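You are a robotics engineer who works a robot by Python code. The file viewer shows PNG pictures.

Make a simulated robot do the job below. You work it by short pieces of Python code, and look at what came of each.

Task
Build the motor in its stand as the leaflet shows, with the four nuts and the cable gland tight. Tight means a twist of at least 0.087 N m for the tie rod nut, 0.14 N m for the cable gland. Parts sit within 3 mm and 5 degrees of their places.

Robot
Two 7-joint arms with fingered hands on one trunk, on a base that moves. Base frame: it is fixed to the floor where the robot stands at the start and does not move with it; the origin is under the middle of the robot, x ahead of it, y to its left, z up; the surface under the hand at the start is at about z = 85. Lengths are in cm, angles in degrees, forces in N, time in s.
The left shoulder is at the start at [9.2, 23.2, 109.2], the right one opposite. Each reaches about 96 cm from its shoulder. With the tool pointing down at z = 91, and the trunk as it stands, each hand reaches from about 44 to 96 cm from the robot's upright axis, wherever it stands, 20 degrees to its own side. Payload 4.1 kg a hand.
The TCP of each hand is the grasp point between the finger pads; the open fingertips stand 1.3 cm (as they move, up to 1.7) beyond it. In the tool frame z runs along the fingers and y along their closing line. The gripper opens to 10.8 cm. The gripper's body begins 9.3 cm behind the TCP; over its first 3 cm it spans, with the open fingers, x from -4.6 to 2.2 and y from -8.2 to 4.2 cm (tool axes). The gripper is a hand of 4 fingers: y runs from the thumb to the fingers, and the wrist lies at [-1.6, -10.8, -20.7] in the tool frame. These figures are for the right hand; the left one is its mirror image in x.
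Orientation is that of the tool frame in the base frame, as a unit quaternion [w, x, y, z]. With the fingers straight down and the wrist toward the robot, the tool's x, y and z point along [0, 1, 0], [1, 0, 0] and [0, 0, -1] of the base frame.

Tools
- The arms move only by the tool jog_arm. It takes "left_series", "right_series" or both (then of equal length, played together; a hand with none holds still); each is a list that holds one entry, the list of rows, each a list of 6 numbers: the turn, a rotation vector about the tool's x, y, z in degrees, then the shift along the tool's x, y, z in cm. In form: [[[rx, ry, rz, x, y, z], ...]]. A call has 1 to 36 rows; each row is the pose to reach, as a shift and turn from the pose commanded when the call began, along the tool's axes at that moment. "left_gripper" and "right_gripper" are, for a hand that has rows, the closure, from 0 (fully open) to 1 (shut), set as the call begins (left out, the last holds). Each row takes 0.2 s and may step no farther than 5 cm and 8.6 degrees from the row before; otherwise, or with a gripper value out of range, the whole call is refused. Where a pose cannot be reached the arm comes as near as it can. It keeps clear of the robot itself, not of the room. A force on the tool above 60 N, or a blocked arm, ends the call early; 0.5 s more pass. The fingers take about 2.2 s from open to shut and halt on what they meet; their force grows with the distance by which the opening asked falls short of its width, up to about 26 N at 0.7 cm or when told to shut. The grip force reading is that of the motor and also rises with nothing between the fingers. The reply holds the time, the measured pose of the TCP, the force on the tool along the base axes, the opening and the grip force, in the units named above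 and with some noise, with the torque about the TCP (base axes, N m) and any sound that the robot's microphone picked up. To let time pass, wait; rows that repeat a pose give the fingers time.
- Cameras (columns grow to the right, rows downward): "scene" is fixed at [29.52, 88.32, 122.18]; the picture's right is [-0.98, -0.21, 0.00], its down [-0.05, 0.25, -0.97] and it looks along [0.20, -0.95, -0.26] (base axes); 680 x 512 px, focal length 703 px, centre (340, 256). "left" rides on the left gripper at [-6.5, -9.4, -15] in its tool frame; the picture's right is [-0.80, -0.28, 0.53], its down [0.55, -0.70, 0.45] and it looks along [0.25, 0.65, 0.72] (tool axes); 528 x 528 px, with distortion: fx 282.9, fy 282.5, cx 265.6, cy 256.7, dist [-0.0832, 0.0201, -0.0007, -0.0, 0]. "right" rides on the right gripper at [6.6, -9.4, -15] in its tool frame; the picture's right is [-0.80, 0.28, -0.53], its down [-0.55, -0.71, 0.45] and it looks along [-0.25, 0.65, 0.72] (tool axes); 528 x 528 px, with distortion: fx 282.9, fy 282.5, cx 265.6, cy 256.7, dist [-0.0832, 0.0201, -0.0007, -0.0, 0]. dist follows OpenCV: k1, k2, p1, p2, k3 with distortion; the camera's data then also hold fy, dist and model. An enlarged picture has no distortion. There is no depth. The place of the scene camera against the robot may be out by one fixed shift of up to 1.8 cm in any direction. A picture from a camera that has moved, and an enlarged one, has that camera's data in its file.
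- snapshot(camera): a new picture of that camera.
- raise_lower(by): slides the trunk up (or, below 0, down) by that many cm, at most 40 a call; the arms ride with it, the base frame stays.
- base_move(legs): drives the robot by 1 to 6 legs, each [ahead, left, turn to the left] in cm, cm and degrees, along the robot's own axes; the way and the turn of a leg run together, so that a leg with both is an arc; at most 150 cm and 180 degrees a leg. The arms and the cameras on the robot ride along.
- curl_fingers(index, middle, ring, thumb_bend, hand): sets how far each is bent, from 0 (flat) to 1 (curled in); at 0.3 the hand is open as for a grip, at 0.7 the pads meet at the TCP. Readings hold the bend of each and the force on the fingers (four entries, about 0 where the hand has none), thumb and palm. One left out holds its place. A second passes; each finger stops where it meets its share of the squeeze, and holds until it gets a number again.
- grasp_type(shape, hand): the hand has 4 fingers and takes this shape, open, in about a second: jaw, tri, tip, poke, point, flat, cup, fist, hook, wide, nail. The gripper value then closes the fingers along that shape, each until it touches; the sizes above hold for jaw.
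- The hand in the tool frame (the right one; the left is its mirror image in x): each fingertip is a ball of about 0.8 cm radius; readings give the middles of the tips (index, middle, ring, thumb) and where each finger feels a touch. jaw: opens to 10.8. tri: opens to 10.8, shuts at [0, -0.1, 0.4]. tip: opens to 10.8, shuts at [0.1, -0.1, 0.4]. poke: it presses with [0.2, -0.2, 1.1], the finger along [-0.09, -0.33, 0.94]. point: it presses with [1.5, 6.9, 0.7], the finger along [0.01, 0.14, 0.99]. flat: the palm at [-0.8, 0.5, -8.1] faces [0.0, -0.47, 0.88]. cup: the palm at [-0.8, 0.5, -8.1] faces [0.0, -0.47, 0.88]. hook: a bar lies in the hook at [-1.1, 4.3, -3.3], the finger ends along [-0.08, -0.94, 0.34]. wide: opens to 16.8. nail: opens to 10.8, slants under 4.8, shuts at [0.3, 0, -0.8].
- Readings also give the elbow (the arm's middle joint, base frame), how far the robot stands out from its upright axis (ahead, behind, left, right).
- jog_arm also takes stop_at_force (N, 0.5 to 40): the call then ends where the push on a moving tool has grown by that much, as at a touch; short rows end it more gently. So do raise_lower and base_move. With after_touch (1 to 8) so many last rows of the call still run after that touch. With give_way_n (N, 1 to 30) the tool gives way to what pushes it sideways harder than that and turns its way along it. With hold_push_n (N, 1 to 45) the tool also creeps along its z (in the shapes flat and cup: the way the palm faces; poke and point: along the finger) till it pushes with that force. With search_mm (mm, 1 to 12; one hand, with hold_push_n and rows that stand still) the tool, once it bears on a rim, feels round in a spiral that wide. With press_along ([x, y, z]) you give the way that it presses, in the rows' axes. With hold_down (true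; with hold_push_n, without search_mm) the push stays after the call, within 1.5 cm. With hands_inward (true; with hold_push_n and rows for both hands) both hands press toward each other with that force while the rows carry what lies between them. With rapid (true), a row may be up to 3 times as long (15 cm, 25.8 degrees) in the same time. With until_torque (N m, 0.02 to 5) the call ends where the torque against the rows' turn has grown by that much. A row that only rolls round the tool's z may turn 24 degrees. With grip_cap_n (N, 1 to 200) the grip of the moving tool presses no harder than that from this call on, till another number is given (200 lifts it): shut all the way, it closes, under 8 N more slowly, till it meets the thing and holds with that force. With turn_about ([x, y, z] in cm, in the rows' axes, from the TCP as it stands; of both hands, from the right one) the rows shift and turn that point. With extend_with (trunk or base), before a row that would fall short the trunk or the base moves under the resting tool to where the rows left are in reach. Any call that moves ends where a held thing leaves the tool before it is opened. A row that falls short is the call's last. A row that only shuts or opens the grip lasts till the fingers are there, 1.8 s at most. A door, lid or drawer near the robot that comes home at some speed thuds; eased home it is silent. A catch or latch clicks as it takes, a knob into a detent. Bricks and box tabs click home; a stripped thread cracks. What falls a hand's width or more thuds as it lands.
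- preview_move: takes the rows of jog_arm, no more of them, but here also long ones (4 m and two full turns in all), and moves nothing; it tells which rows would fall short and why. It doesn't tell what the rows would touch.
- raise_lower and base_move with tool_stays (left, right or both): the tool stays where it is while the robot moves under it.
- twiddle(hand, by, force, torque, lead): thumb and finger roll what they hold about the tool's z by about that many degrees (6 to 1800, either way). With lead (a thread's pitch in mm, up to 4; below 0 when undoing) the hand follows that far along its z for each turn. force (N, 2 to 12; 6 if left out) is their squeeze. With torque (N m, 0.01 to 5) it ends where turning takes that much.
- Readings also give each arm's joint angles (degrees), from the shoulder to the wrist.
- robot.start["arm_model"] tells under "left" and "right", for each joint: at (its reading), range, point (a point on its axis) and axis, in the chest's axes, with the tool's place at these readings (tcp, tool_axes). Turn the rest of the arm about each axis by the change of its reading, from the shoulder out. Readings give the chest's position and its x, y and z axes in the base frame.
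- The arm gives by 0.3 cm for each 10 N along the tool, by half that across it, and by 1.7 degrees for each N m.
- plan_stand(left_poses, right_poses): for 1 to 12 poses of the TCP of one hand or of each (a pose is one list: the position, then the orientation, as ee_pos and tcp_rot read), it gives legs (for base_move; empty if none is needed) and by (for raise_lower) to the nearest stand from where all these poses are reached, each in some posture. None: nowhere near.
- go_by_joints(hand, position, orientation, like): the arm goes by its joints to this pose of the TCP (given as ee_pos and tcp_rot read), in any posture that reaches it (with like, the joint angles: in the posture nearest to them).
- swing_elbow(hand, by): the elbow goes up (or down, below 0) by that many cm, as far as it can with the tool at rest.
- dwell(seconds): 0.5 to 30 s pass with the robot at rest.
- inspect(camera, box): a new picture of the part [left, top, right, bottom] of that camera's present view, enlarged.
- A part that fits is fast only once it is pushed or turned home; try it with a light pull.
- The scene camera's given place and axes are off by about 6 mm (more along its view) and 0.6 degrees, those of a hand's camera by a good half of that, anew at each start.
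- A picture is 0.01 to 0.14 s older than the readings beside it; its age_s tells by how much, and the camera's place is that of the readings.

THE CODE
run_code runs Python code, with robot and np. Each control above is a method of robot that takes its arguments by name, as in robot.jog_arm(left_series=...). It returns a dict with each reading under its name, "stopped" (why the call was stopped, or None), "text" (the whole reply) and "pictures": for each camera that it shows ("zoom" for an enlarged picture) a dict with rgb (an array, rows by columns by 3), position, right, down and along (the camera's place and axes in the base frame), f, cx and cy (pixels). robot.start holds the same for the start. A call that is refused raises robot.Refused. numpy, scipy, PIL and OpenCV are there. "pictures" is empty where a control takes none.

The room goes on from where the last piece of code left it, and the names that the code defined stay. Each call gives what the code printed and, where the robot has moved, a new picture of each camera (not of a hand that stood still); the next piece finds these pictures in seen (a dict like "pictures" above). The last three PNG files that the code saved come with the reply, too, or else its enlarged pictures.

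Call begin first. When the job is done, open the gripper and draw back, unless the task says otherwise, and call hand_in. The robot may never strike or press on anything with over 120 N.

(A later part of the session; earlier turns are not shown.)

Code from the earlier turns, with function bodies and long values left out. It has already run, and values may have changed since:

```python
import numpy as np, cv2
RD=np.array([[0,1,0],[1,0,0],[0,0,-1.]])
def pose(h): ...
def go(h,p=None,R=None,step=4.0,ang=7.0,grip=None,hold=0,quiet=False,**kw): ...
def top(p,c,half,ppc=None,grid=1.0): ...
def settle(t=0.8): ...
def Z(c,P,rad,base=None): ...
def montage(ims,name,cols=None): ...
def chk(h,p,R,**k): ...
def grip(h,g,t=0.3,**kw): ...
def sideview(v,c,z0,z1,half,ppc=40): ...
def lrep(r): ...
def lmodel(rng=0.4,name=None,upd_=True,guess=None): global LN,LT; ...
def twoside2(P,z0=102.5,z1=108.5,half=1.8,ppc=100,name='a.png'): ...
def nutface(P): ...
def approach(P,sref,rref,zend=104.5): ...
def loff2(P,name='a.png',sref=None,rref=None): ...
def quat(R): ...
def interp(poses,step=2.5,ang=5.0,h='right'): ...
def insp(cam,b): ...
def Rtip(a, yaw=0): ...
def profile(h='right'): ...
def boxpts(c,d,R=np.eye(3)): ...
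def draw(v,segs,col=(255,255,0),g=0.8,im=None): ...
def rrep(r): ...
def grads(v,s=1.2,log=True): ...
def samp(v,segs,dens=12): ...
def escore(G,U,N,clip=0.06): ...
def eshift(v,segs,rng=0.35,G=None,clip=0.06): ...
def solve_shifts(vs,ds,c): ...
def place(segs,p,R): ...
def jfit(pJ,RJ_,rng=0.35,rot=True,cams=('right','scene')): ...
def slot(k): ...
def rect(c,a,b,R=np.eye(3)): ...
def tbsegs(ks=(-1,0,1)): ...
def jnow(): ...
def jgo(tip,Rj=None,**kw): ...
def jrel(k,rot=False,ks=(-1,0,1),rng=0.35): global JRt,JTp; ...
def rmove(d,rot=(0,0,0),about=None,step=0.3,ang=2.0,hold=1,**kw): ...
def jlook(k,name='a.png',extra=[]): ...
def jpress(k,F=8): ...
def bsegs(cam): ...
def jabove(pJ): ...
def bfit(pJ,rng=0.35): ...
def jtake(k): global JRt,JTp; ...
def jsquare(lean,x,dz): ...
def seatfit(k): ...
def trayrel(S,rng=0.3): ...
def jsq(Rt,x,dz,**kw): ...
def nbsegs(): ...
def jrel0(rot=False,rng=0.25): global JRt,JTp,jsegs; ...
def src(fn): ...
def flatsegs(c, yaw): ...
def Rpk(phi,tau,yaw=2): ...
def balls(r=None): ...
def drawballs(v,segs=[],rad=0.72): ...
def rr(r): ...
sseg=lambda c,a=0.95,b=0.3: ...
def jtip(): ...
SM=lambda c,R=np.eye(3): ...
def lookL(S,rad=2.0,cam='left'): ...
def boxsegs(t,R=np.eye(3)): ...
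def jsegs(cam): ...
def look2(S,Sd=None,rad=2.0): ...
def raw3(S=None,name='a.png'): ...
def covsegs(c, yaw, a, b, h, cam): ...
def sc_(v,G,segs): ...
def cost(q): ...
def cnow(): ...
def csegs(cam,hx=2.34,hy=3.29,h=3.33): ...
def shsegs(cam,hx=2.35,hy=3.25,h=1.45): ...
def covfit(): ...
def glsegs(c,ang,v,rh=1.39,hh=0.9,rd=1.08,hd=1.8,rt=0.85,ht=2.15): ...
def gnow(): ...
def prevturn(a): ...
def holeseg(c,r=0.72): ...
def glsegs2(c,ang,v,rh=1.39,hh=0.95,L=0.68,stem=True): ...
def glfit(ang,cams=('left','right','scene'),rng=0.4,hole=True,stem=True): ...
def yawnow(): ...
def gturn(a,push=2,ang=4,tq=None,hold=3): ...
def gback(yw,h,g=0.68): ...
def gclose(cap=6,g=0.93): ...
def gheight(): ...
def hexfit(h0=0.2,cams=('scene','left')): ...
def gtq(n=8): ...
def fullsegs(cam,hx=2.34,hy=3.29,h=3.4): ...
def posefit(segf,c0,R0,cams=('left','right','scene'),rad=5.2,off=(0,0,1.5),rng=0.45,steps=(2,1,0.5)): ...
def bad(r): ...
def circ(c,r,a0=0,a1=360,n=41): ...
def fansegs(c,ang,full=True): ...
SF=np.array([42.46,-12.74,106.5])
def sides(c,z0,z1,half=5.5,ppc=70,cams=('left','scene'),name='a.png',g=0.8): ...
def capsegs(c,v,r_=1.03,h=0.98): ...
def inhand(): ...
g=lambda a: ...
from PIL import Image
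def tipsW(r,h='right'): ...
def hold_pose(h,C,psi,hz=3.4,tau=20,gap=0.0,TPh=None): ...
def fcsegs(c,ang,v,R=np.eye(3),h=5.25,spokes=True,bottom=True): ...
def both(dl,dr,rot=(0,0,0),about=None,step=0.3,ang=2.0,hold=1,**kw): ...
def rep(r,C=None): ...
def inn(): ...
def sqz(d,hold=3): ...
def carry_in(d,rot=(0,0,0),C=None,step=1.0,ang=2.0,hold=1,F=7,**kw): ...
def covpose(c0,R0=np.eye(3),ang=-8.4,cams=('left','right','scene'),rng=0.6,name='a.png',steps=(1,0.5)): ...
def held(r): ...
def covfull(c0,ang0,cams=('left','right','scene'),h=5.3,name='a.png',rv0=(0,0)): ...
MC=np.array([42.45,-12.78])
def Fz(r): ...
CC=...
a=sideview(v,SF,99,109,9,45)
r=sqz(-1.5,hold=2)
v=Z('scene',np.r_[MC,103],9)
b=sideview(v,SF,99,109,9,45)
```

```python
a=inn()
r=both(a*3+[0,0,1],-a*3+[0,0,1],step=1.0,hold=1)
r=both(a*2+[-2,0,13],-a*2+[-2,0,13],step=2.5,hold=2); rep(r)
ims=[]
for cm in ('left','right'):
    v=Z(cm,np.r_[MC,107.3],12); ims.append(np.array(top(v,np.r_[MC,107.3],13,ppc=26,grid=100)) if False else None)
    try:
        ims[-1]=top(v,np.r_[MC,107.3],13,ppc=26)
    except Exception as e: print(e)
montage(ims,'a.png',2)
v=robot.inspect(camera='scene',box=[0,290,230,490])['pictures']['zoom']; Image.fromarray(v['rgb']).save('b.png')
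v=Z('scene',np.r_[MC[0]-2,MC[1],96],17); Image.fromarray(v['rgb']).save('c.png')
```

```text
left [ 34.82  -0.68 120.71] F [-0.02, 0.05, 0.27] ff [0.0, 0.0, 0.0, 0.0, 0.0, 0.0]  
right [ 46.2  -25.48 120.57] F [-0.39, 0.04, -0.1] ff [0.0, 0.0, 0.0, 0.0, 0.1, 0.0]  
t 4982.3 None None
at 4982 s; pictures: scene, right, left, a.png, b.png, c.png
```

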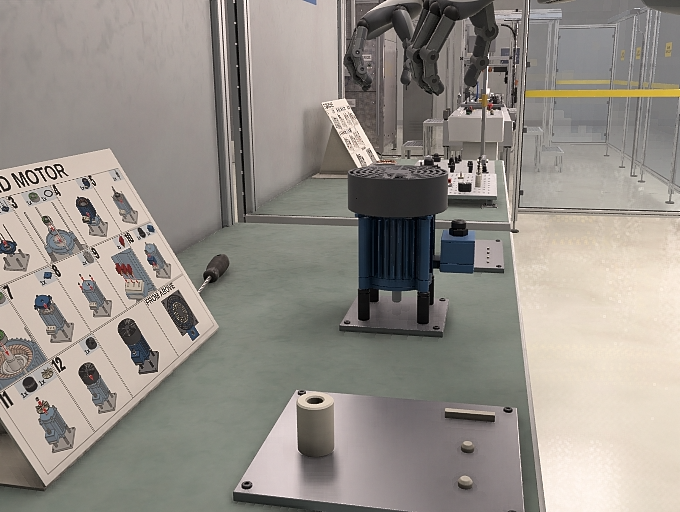

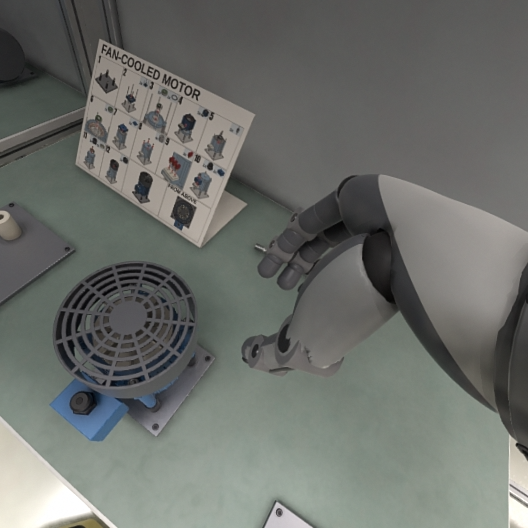

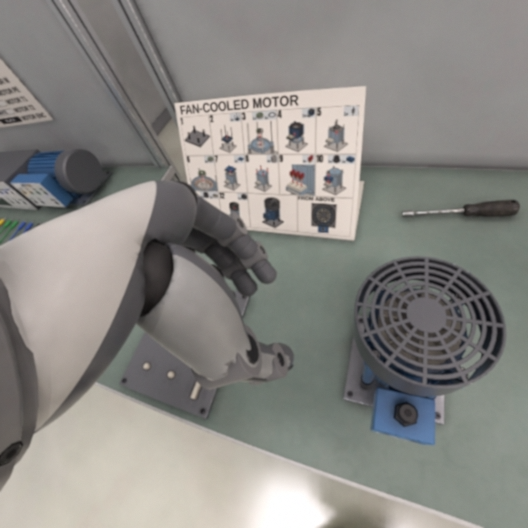

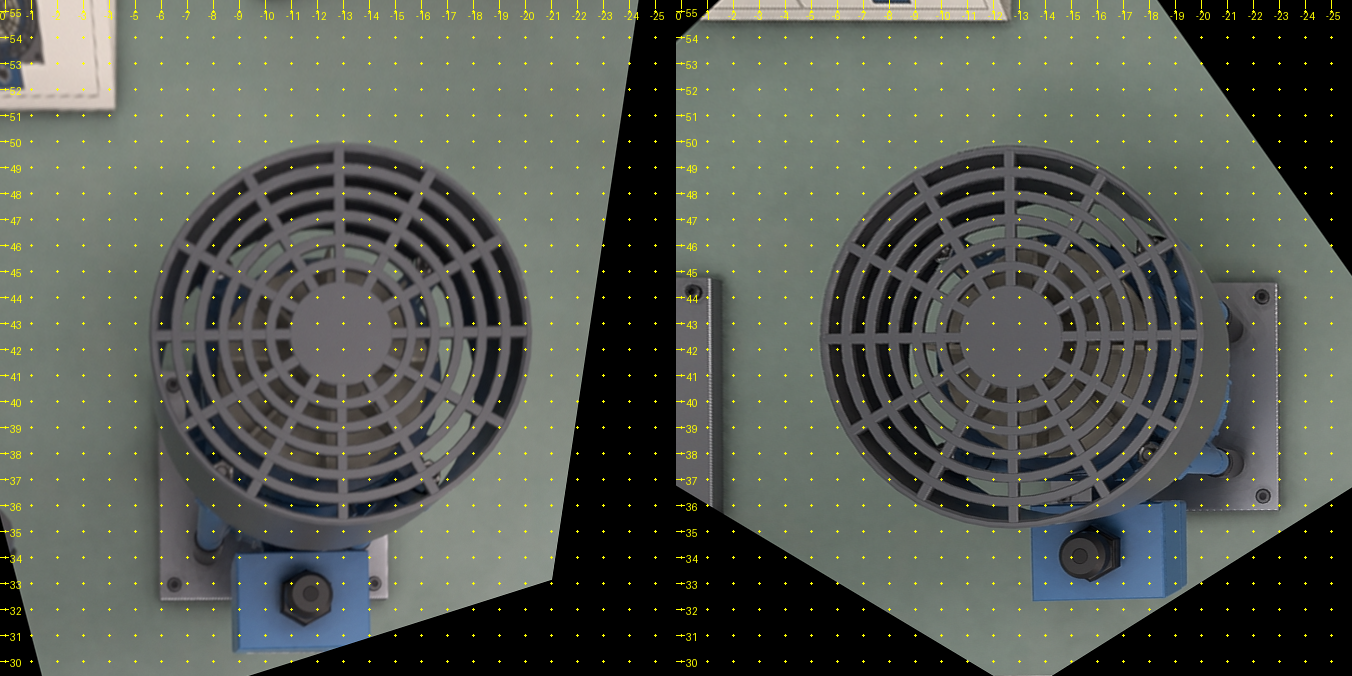

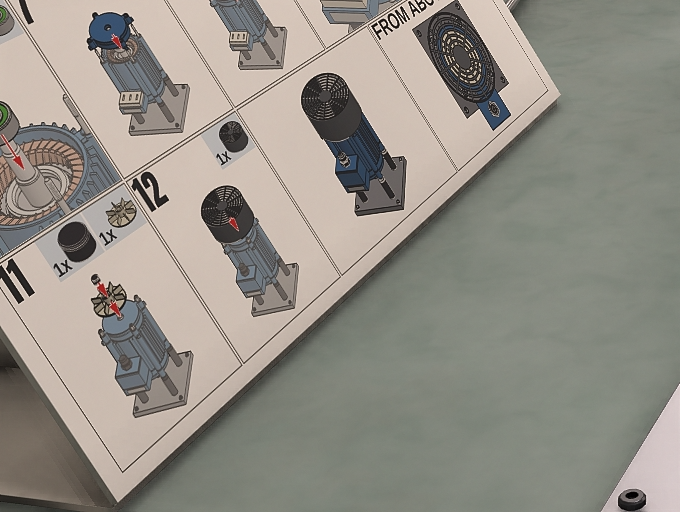

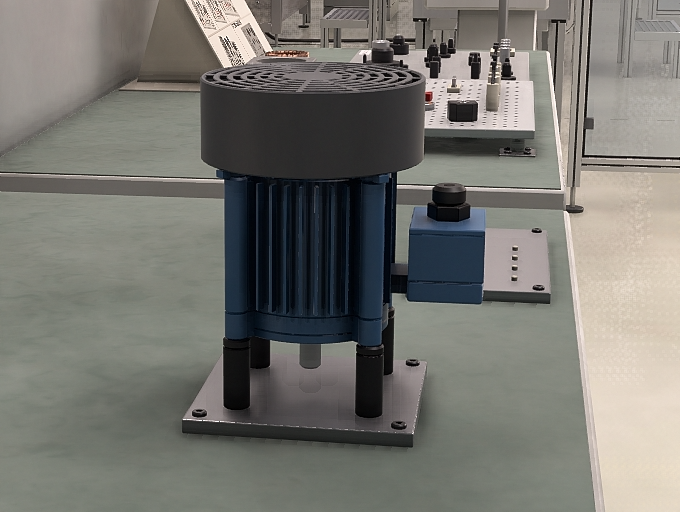

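```python
v=Z('left',[74,18,98],26); Image.fromarray(v['rgb']).resize((1056,1056),Image.LANCZOS).save('c.png')
r=grip('right',0.0); r=grip('left',0.0)
for h,p in (('left',[24,14,122]),('right',[26,-52,122])):
    R=RD if h=='right' else RD
    print(chk(h,p,R))
r=go('right',[30,-56,122],RD); r=go('left',[26,14,122],RD)
```

```text
grip 0.0 w 10.44 gf 0.0 ff [0.1, 0.0, 0.1, 0.0, 0.1, 0.0] tips [[0.87, 6.12, 0.39], [-0.97, 6.21, 0.42], [-2.77, 6.14, 0.08], [-0.82, -6.19, 0.21]] F [-0.9, 0.2, -0.1]
grip 0.0 w 10.6 gf 0.2 ff [0.0, 0.0, 0.0, 0.0, 0.0, 0.0] tips [[-0.92, 6.07, 0.41], [1.01, 6.22, 0.38], [2.76, 6.26, -0.05], [0.67, -6.18, 0.28]] F [0.2, 0.0, -0.4]
chk [ 24  14 122] q [  18.   40.    2.  144.   40. -115.   38.] e0.31 m0 minz 120.8 elbow [ -3.  28. 116.]
False
chk [ 26 -52 122] q [ 24.  75. -24. 144.  48. -84.  65.] e0.00 m0 minz 120.8 elbow [ -5. -80. 134.]
False
right p [ 29.71 -56.07 121.63] z [ 0. -0. -1.] y [ 1. -0.  0.] F [0.4, 0.2, 0.0] T [0.01, 0.01, 0.0] w 10.44 gf 0.1 ff [0.1, 0.0, 0.1, 0.0, 0.0, 0.0] stop: None
left p [ 25.64  14.32 122.37] z [-0. -0. -1.] y [ 1. -0. -0.] F [0.4, -0.3, 0.0] T [0.01, 0.01, -0.04] w 10.6 gf 0.0 ff [0.0, 0.0, 0.1, 0.0, 0.0, 0.0] stop: None
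at 4991 s; pictures: scene, right, left, c.png
```

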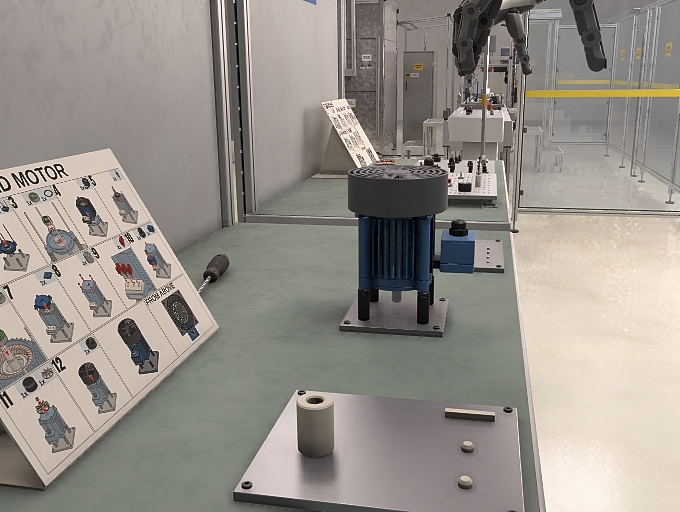

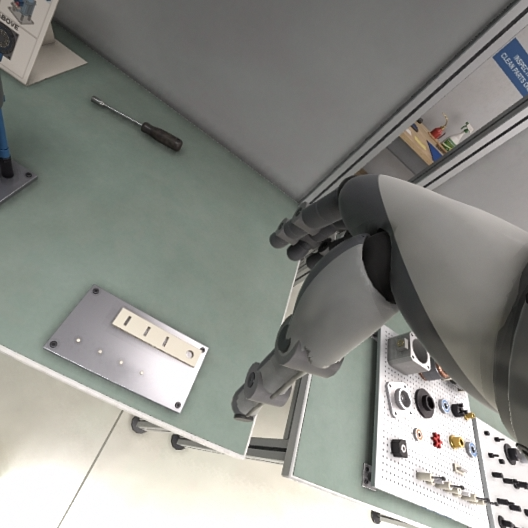

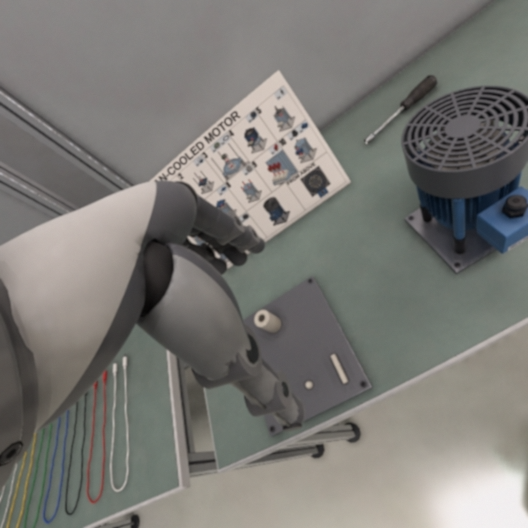

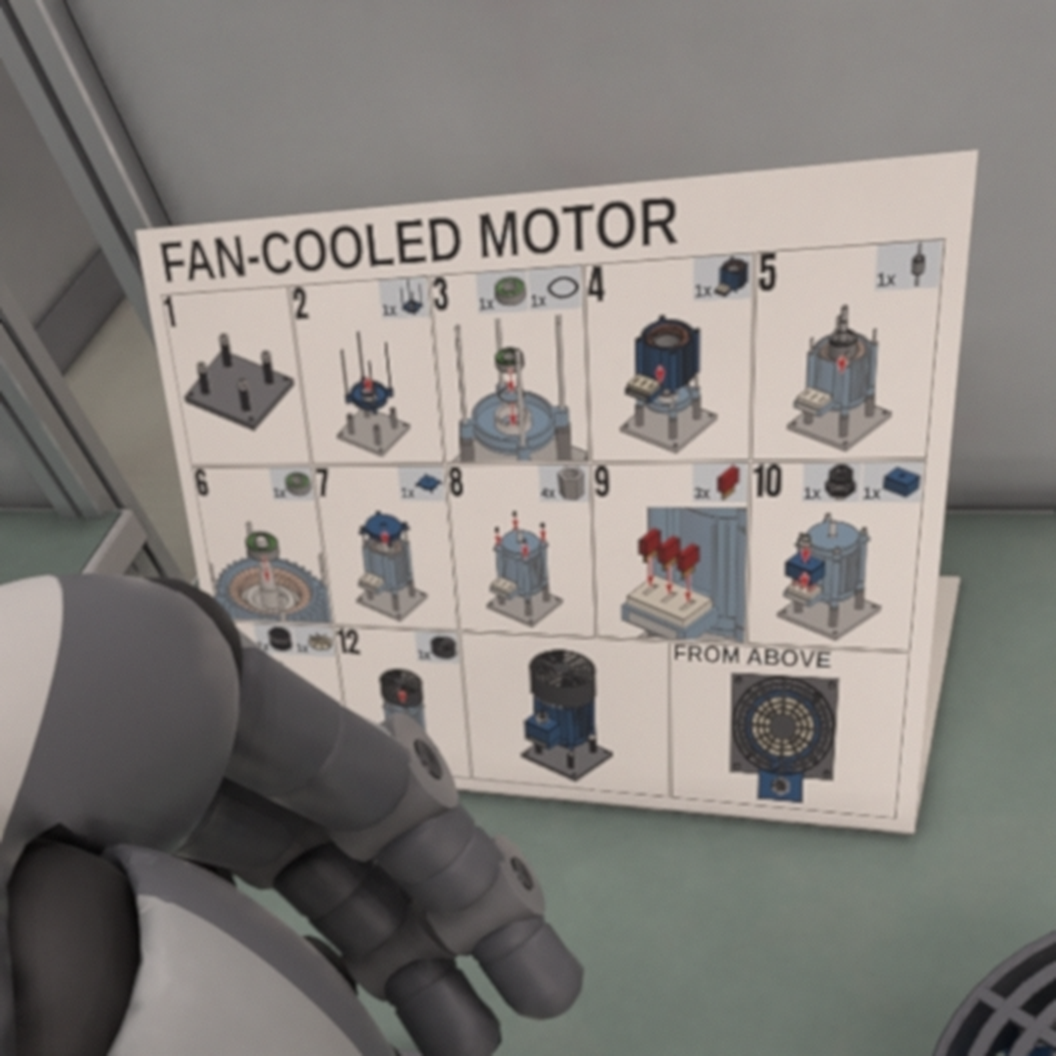

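```python
r=settle(5); print(r.get('heard'),r['left_mean force'],r['right_mean force'])
v=Z('scene',np.r_[MC[0]-2,MC[1],96],15); Image.fromarray(v['rgb']).save('a.png')
v=Z('right',[33,-48,86],13); Image.fromarray(v['rgb']).save('b.png')
v=Z('left',[37,-12.8,99],11); Image.fromarray(v['rgb']).save('c.png')
```

```text
None [-0.03, -0.06, -0.12] [-0.07, 0.02, 0.02]
at 4996 s; pictures: scene, a.png, b.png, c.png
```

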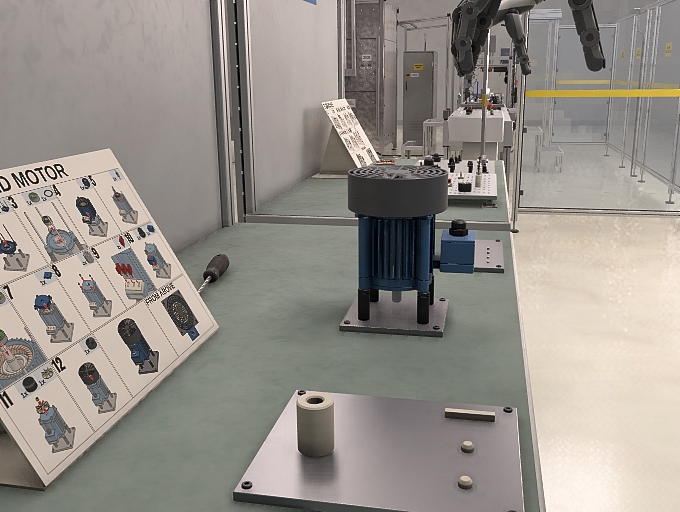

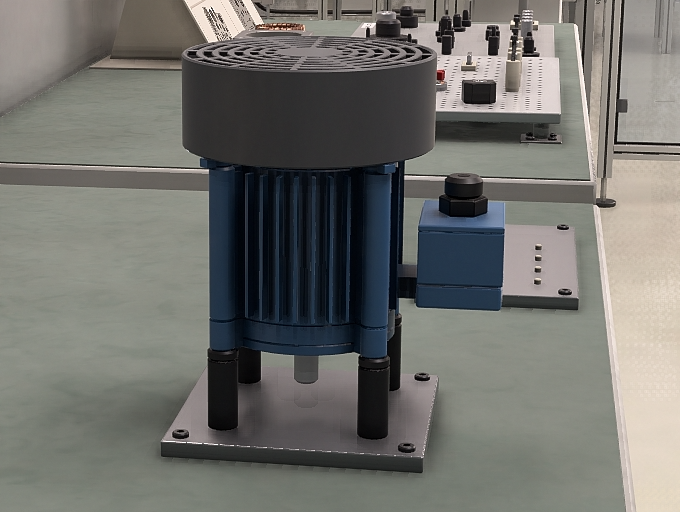

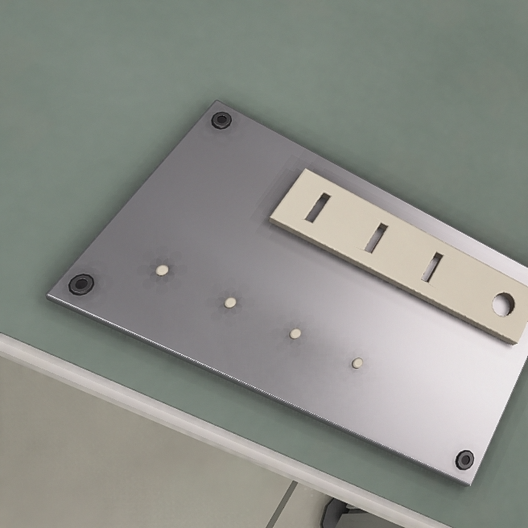

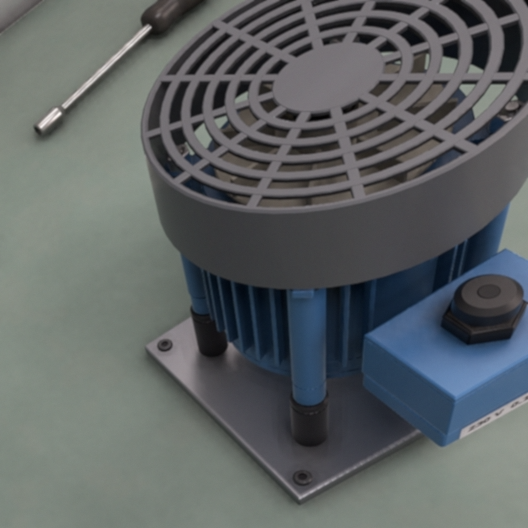

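Request:
hand_in()

```text
Handed in.
```

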